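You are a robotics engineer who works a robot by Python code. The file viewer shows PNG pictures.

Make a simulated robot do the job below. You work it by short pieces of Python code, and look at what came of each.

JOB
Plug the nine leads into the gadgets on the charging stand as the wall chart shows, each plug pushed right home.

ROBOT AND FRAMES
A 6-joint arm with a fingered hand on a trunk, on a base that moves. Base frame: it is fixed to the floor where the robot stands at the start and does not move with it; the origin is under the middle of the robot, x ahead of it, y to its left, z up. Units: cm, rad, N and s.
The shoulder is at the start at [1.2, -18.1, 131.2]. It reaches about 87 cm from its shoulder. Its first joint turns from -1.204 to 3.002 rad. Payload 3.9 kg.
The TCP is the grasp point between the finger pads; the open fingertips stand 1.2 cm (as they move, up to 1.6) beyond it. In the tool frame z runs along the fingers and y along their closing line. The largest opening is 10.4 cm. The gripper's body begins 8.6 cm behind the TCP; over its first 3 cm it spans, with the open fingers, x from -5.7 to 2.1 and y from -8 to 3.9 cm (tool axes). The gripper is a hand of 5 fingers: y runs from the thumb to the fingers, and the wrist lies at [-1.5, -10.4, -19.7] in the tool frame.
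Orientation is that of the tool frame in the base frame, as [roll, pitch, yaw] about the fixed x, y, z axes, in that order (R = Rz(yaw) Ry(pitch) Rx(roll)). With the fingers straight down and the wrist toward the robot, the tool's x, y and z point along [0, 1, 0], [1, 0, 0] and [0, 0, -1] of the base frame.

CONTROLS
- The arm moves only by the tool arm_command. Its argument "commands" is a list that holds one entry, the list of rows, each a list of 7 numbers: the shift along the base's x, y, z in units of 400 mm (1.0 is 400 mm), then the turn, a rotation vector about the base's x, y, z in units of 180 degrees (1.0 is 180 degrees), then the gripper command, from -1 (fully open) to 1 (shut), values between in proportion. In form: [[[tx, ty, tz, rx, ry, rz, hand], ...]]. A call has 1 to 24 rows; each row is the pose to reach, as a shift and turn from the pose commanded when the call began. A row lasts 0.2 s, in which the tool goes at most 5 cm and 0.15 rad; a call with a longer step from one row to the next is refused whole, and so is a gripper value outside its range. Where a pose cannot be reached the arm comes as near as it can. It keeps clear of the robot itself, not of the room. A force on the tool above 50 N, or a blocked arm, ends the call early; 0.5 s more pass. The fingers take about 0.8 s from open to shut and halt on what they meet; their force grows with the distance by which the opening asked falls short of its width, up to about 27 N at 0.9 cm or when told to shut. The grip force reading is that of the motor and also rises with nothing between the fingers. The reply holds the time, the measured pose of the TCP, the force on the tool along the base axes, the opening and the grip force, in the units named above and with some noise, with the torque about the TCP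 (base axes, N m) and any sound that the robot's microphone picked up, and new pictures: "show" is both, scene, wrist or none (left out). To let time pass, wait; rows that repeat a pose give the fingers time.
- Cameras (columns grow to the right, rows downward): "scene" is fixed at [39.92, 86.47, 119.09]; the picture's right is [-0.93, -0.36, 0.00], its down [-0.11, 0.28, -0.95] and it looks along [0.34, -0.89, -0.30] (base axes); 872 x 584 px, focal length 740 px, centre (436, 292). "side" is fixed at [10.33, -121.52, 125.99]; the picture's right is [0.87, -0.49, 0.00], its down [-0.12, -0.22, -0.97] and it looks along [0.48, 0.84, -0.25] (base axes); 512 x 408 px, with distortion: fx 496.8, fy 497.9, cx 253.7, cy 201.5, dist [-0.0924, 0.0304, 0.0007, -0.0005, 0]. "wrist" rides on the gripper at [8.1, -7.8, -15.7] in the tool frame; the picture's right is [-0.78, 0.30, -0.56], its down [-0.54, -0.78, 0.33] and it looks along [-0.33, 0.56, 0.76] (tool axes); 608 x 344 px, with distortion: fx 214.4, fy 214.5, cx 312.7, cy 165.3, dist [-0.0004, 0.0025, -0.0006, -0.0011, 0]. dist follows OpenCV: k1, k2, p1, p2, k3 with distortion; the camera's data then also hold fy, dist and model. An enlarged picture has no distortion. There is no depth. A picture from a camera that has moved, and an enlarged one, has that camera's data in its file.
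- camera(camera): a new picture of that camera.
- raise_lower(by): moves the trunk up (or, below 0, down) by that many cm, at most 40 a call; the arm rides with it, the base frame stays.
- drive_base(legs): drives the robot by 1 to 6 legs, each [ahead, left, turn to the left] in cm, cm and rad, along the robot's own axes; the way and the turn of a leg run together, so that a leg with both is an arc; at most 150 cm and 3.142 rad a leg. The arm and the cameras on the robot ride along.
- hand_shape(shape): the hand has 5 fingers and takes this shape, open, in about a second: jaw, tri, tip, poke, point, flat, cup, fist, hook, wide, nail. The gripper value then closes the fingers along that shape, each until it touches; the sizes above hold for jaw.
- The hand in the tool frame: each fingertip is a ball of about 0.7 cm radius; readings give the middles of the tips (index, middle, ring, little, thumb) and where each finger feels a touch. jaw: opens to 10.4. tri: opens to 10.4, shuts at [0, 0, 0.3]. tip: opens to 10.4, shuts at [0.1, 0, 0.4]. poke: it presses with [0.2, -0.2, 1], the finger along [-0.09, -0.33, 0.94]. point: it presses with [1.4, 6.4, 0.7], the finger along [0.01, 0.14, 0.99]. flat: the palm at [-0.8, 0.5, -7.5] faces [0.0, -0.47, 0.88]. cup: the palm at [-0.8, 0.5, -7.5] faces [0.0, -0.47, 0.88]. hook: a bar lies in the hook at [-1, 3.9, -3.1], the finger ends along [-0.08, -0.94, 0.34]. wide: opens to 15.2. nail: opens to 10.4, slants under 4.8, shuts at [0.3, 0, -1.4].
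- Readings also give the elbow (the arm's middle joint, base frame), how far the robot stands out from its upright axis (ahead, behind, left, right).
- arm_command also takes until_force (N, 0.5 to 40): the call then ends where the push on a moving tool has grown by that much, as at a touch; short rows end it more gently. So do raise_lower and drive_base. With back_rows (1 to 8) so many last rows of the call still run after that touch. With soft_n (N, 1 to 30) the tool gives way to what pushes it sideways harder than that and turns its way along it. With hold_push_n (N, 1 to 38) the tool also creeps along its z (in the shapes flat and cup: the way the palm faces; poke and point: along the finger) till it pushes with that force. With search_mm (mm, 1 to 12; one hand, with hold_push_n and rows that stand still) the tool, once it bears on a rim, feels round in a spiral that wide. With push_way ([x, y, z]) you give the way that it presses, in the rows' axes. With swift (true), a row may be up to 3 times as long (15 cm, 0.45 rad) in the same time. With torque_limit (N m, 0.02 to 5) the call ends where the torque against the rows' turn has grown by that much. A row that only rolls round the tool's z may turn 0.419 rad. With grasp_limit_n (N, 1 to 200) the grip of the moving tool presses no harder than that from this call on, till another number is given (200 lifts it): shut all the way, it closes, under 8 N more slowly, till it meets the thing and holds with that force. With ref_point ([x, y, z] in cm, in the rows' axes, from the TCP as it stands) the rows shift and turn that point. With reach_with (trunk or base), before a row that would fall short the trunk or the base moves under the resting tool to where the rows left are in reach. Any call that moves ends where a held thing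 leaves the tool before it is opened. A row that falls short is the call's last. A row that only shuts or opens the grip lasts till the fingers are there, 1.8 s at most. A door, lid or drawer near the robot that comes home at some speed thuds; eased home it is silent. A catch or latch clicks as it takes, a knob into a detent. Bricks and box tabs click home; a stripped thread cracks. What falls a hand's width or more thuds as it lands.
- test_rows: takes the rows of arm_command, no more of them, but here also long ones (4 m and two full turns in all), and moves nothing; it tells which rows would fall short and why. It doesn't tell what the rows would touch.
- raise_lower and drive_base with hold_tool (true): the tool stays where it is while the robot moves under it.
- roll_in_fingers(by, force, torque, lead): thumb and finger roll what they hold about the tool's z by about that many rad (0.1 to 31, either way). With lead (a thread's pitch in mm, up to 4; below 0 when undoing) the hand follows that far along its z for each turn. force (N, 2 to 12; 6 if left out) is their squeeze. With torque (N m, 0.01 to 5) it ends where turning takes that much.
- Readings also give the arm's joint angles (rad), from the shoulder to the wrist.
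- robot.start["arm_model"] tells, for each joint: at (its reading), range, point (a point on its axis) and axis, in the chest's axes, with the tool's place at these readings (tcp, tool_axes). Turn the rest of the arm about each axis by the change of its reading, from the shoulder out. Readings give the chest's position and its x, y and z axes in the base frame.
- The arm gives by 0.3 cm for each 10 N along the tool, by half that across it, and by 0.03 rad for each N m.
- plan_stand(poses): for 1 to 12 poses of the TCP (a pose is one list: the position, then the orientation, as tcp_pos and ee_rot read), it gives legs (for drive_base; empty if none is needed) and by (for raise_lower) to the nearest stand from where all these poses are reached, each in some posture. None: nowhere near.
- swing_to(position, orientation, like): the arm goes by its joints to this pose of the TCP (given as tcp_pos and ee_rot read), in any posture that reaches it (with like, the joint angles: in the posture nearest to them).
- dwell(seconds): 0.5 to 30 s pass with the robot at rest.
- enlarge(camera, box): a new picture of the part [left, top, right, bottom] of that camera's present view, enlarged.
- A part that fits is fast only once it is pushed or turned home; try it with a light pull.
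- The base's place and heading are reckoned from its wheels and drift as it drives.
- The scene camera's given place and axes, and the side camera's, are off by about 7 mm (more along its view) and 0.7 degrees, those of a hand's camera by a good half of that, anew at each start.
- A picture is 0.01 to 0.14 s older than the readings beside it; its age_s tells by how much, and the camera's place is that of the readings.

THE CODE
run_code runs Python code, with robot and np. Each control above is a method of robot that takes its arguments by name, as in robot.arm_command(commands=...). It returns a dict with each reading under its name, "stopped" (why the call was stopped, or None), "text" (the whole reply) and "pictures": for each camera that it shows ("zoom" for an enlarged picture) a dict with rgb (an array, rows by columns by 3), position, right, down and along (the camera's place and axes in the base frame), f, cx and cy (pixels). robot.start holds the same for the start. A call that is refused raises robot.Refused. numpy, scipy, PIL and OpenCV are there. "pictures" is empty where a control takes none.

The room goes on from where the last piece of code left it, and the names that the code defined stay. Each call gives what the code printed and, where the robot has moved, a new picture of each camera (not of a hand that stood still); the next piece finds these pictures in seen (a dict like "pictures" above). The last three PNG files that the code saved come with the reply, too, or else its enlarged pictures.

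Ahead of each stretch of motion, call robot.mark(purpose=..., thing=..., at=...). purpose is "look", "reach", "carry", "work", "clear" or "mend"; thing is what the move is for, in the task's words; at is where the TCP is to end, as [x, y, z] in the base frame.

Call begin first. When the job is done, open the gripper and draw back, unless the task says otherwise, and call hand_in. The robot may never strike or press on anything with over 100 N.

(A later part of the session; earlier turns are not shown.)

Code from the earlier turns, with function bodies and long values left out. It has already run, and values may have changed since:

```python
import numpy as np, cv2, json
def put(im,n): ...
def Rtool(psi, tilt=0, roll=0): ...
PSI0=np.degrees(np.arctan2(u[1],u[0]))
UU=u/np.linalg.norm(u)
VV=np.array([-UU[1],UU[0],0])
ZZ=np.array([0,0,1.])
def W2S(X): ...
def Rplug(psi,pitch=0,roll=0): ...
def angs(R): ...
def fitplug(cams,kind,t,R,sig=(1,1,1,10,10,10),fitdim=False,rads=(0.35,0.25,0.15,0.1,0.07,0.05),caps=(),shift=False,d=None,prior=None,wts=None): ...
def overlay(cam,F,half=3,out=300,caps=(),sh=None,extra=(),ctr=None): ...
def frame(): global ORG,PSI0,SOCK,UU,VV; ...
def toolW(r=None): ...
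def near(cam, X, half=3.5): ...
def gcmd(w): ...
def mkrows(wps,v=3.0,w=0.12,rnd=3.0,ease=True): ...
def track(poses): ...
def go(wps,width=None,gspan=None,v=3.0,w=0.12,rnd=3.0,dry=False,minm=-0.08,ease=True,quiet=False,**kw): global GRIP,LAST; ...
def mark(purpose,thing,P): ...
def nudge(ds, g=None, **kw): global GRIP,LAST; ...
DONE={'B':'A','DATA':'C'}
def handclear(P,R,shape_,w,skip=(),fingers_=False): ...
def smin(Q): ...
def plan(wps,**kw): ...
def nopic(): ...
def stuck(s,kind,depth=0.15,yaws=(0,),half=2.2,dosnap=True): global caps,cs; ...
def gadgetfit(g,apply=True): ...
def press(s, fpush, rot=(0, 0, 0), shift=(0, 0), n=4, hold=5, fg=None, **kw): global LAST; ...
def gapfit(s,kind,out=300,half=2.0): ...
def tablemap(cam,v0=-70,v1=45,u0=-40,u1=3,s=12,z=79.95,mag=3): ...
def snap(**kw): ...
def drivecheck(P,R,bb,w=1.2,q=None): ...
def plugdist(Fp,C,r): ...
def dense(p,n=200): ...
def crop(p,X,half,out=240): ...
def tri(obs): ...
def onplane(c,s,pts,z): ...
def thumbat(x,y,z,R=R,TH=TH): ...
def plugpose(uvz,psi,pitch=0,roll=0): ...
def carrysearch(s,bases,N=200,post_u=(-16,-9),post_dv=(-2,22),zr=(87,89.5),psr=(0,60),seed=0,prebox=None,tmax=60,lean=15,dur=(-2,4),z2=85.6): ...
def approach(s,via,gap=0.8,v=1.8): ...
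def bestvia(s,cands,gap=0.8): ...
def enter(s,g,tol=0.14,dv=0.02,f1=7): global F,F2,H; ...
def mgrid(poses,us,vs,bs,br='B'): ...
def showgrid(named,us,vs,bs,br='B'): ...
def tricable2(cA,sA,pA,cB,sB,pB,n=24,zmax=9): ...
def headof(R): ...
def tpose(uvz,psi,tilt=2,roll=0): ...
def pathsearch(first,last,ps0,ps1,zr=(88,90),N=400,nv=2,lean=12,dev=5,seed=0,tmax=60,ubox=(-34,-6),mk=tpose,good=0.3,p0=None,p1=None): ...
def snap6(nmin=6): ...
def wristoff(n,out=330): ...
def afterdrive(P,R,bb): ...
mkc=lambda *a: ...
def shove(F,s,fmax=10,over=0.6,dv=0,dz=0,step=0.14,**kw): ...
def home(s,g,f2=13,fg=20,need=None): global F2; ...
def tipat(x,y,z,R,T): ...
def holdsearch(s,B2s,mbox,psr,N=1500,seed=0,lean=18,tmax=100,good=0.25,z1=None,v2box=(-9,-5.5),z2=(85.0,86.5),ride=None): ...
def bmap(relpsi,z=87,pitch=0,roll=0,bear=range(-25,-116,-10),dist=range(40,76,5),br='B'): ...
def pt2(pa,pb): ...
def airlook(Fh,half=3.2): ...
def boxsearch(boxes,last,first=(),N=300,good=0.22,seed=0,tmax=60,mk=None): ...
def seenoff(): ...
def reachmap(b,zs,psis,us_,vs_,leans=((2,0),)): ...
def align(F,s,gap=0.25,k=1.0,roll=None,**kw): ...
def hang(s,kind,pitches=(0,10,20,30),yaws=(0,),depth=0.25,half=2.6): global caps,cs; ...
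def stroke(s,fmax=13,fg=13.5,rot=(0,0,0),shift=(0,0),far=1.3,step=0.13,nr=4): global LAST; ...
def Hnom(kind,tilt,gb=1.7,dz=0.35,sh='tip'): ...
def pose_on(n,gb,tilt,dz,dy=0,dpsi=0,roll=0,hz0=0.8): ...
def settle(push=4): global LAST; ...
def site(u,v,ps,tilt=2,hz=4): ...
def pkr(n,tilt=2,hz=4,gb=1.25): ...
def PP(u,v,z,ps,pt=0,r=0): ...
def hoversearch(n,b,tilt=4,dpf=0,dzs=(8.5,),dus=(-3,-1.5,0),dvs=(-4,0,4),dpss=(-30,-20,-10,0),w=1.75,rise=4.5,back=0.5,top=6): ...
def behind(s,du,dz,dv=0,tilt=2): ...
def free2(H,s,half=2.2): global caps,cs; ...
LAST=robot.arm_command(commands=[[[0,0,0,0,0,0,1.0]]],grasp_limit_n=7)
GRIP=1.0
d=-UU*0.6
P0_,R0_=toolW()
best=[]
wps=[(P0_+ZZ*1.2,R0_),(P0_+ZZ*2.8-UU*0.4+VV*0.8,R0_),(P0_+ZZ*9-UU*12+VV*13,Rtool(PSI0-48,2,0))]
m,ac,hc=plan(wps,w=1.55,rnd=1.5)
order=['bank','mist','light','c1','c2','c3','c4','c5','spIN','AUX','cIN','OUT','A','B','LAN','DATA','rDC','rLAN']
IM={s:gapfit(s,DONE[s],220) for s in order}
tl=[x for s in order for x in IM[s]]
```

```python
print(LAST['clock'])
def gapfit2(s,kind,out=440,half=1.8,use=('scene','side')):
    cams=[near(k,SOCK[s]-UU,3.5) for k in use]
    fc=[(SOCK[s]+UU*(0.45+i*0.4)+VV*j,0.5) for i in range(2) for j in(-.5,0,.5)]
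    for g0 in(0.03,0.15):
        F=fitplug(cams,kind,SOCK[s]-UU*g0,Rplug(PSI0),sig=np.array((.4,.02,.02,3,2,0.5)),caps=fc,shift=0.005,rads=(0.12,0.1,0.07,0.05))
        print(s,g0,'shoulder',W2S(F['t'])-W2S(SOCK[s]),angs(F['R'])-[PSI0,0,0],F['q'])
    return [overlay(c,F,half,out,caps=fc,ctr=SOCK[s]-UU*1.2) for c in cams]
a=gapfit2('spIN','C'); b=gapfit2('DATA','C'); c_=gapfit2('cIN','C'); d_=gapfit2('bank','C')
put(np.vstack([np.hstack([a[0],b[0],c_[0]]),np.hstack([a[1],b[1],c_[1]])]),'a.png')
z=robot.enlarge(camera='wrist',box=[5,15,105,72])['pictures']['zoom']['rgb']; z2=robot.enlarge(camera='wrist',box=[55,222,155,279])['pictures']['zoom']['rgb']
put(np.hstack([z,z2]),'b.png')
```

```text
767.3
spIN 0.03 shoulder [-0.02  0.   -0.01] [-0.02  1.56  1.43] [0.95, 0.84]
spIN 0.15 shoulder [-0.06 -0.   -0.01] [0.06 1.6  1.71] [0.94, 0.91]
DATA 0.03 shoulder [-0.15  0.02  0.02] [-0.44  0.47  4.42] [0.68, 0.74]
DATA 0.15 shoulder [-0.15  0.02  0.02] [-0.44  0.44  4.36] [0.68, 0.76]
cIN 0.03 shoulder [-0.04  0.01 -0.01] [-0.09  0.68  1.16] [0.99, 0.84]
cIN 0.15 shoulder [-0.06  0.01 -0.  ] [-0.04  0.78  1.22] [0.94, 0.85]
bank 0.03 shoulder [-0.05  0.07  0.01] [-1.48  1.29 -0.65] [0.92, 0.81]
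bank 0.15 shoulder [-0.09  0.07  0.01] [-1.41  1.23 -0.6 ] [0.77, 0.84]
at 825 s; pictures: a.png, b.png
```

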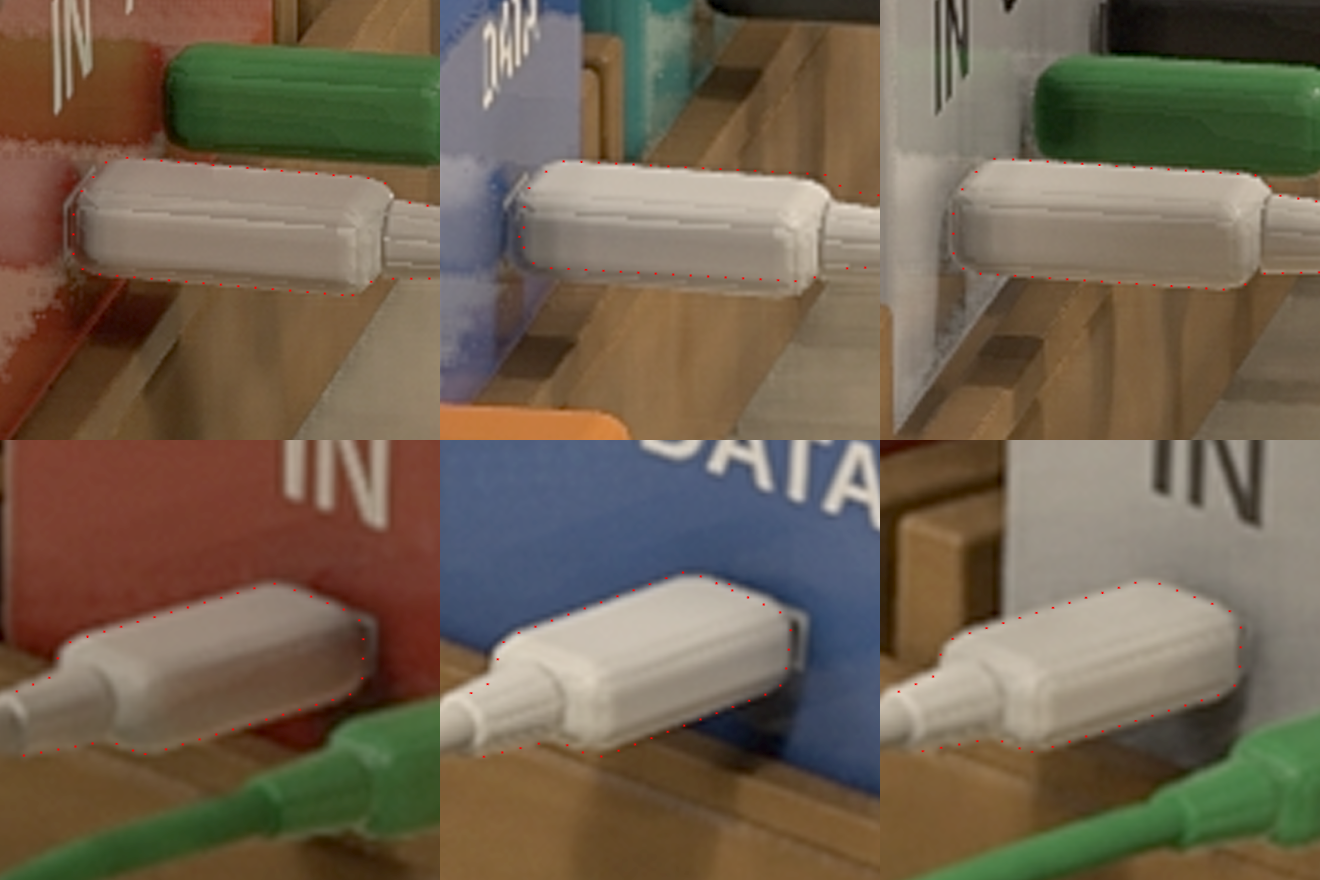

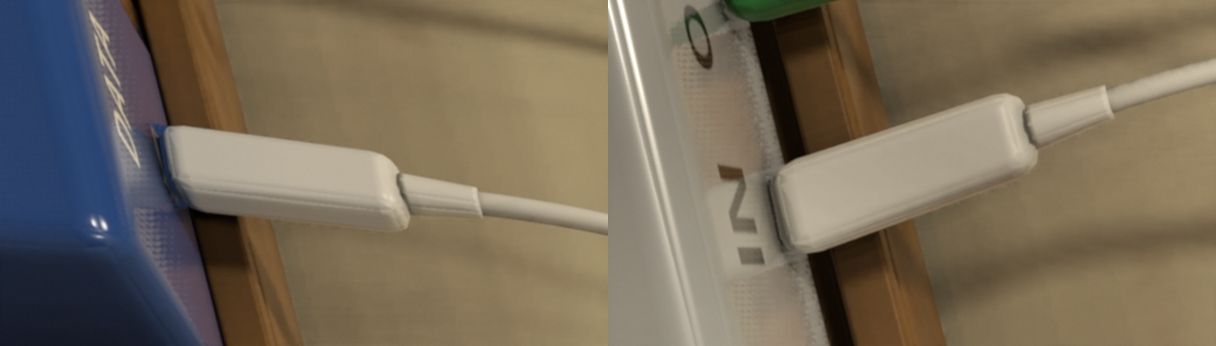

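```python
snap(verbose=False)
s='DATA'; cams=[near(k,SOCK[s]-UU,3.5) for k in('scene','side','wrist')]
fc=[(SOCK[s]+UU*(0.45+i*0.4)+VV*j,0.5) for i in range(2) for j in(-.5,0,.5)]
F=fitplug(cams[:2],'C',SOCK[s]-UU*0.06+VV*0.05,Rplug(PSI0-2.4,1.3,-1),sig=np.array((.4,.05,.03,2,1,1)),caps=fc,shift=0.005,rads=(0.06,0.05,0.04))
print(W2S(F['t'])-W2S(SOCK[s]),angs(F['R'])-[PSI0,0,0],F['q'])
put(np.hstack([overlay(c,F,1.9,440,caps=fc,ctr=SOCK[s]-UU*1.3) for c in cams]),'a.png')
z=robot.enlarge(camera='scene',box=[0,30,345,365])['pictures']['zoom']['rgb']; put(z,'b.png')
z=robot.enlarge(camera='scene',box=[220,215,620,515])['pictures']['zoom']['rgb']; put(z,'c.png')
```

```text
few landmarks ['t_pc0']
[-0.05  0.06 -0.  ] [-2.53  1.49 -2.77] [0.85, 0.94]
at 834 s; pictures: a.png, b.png, c.png
```

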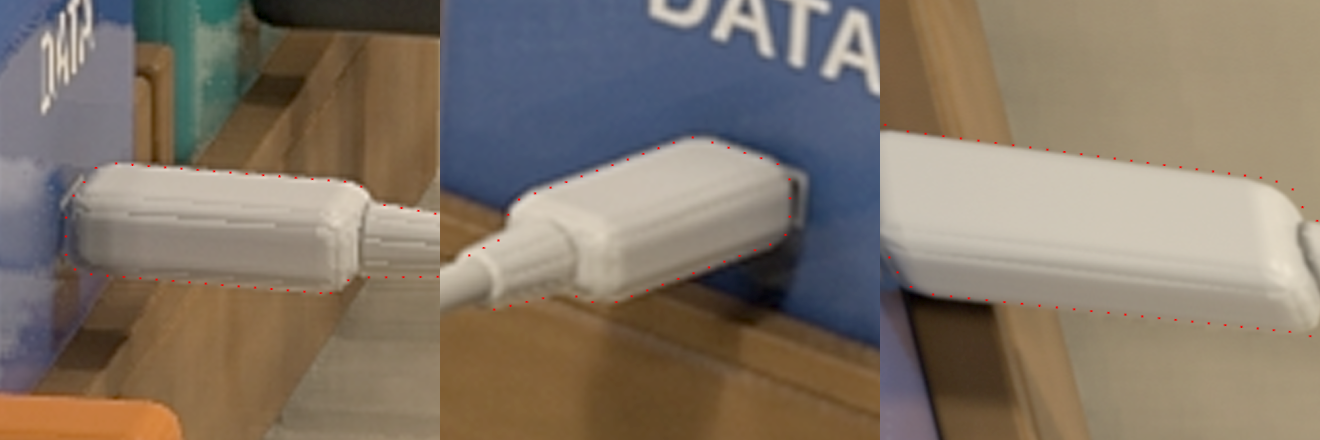

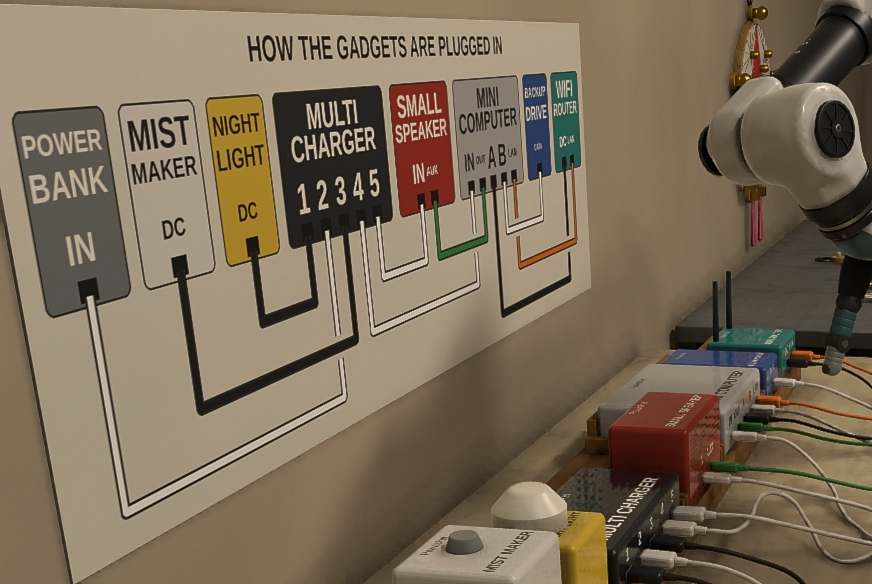

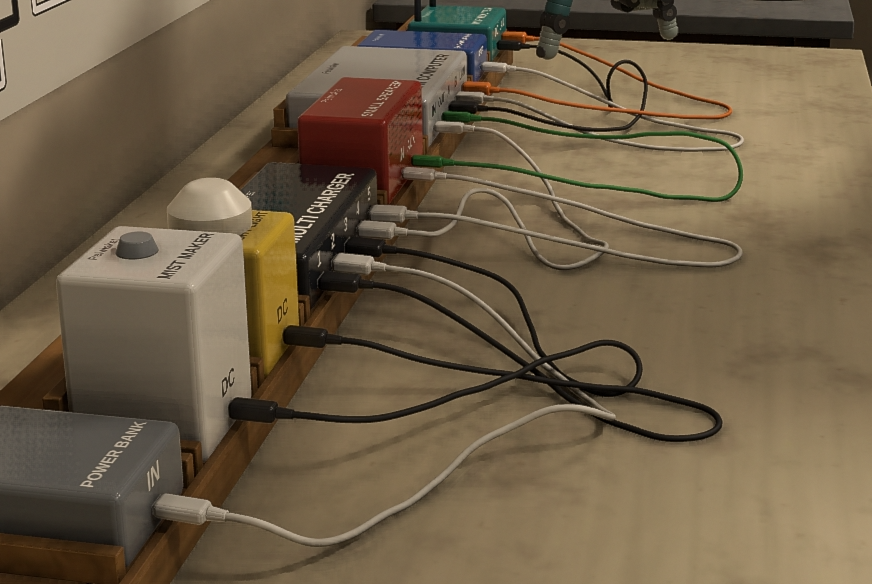

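Request:
hand_in()

```text
Handed in.
```

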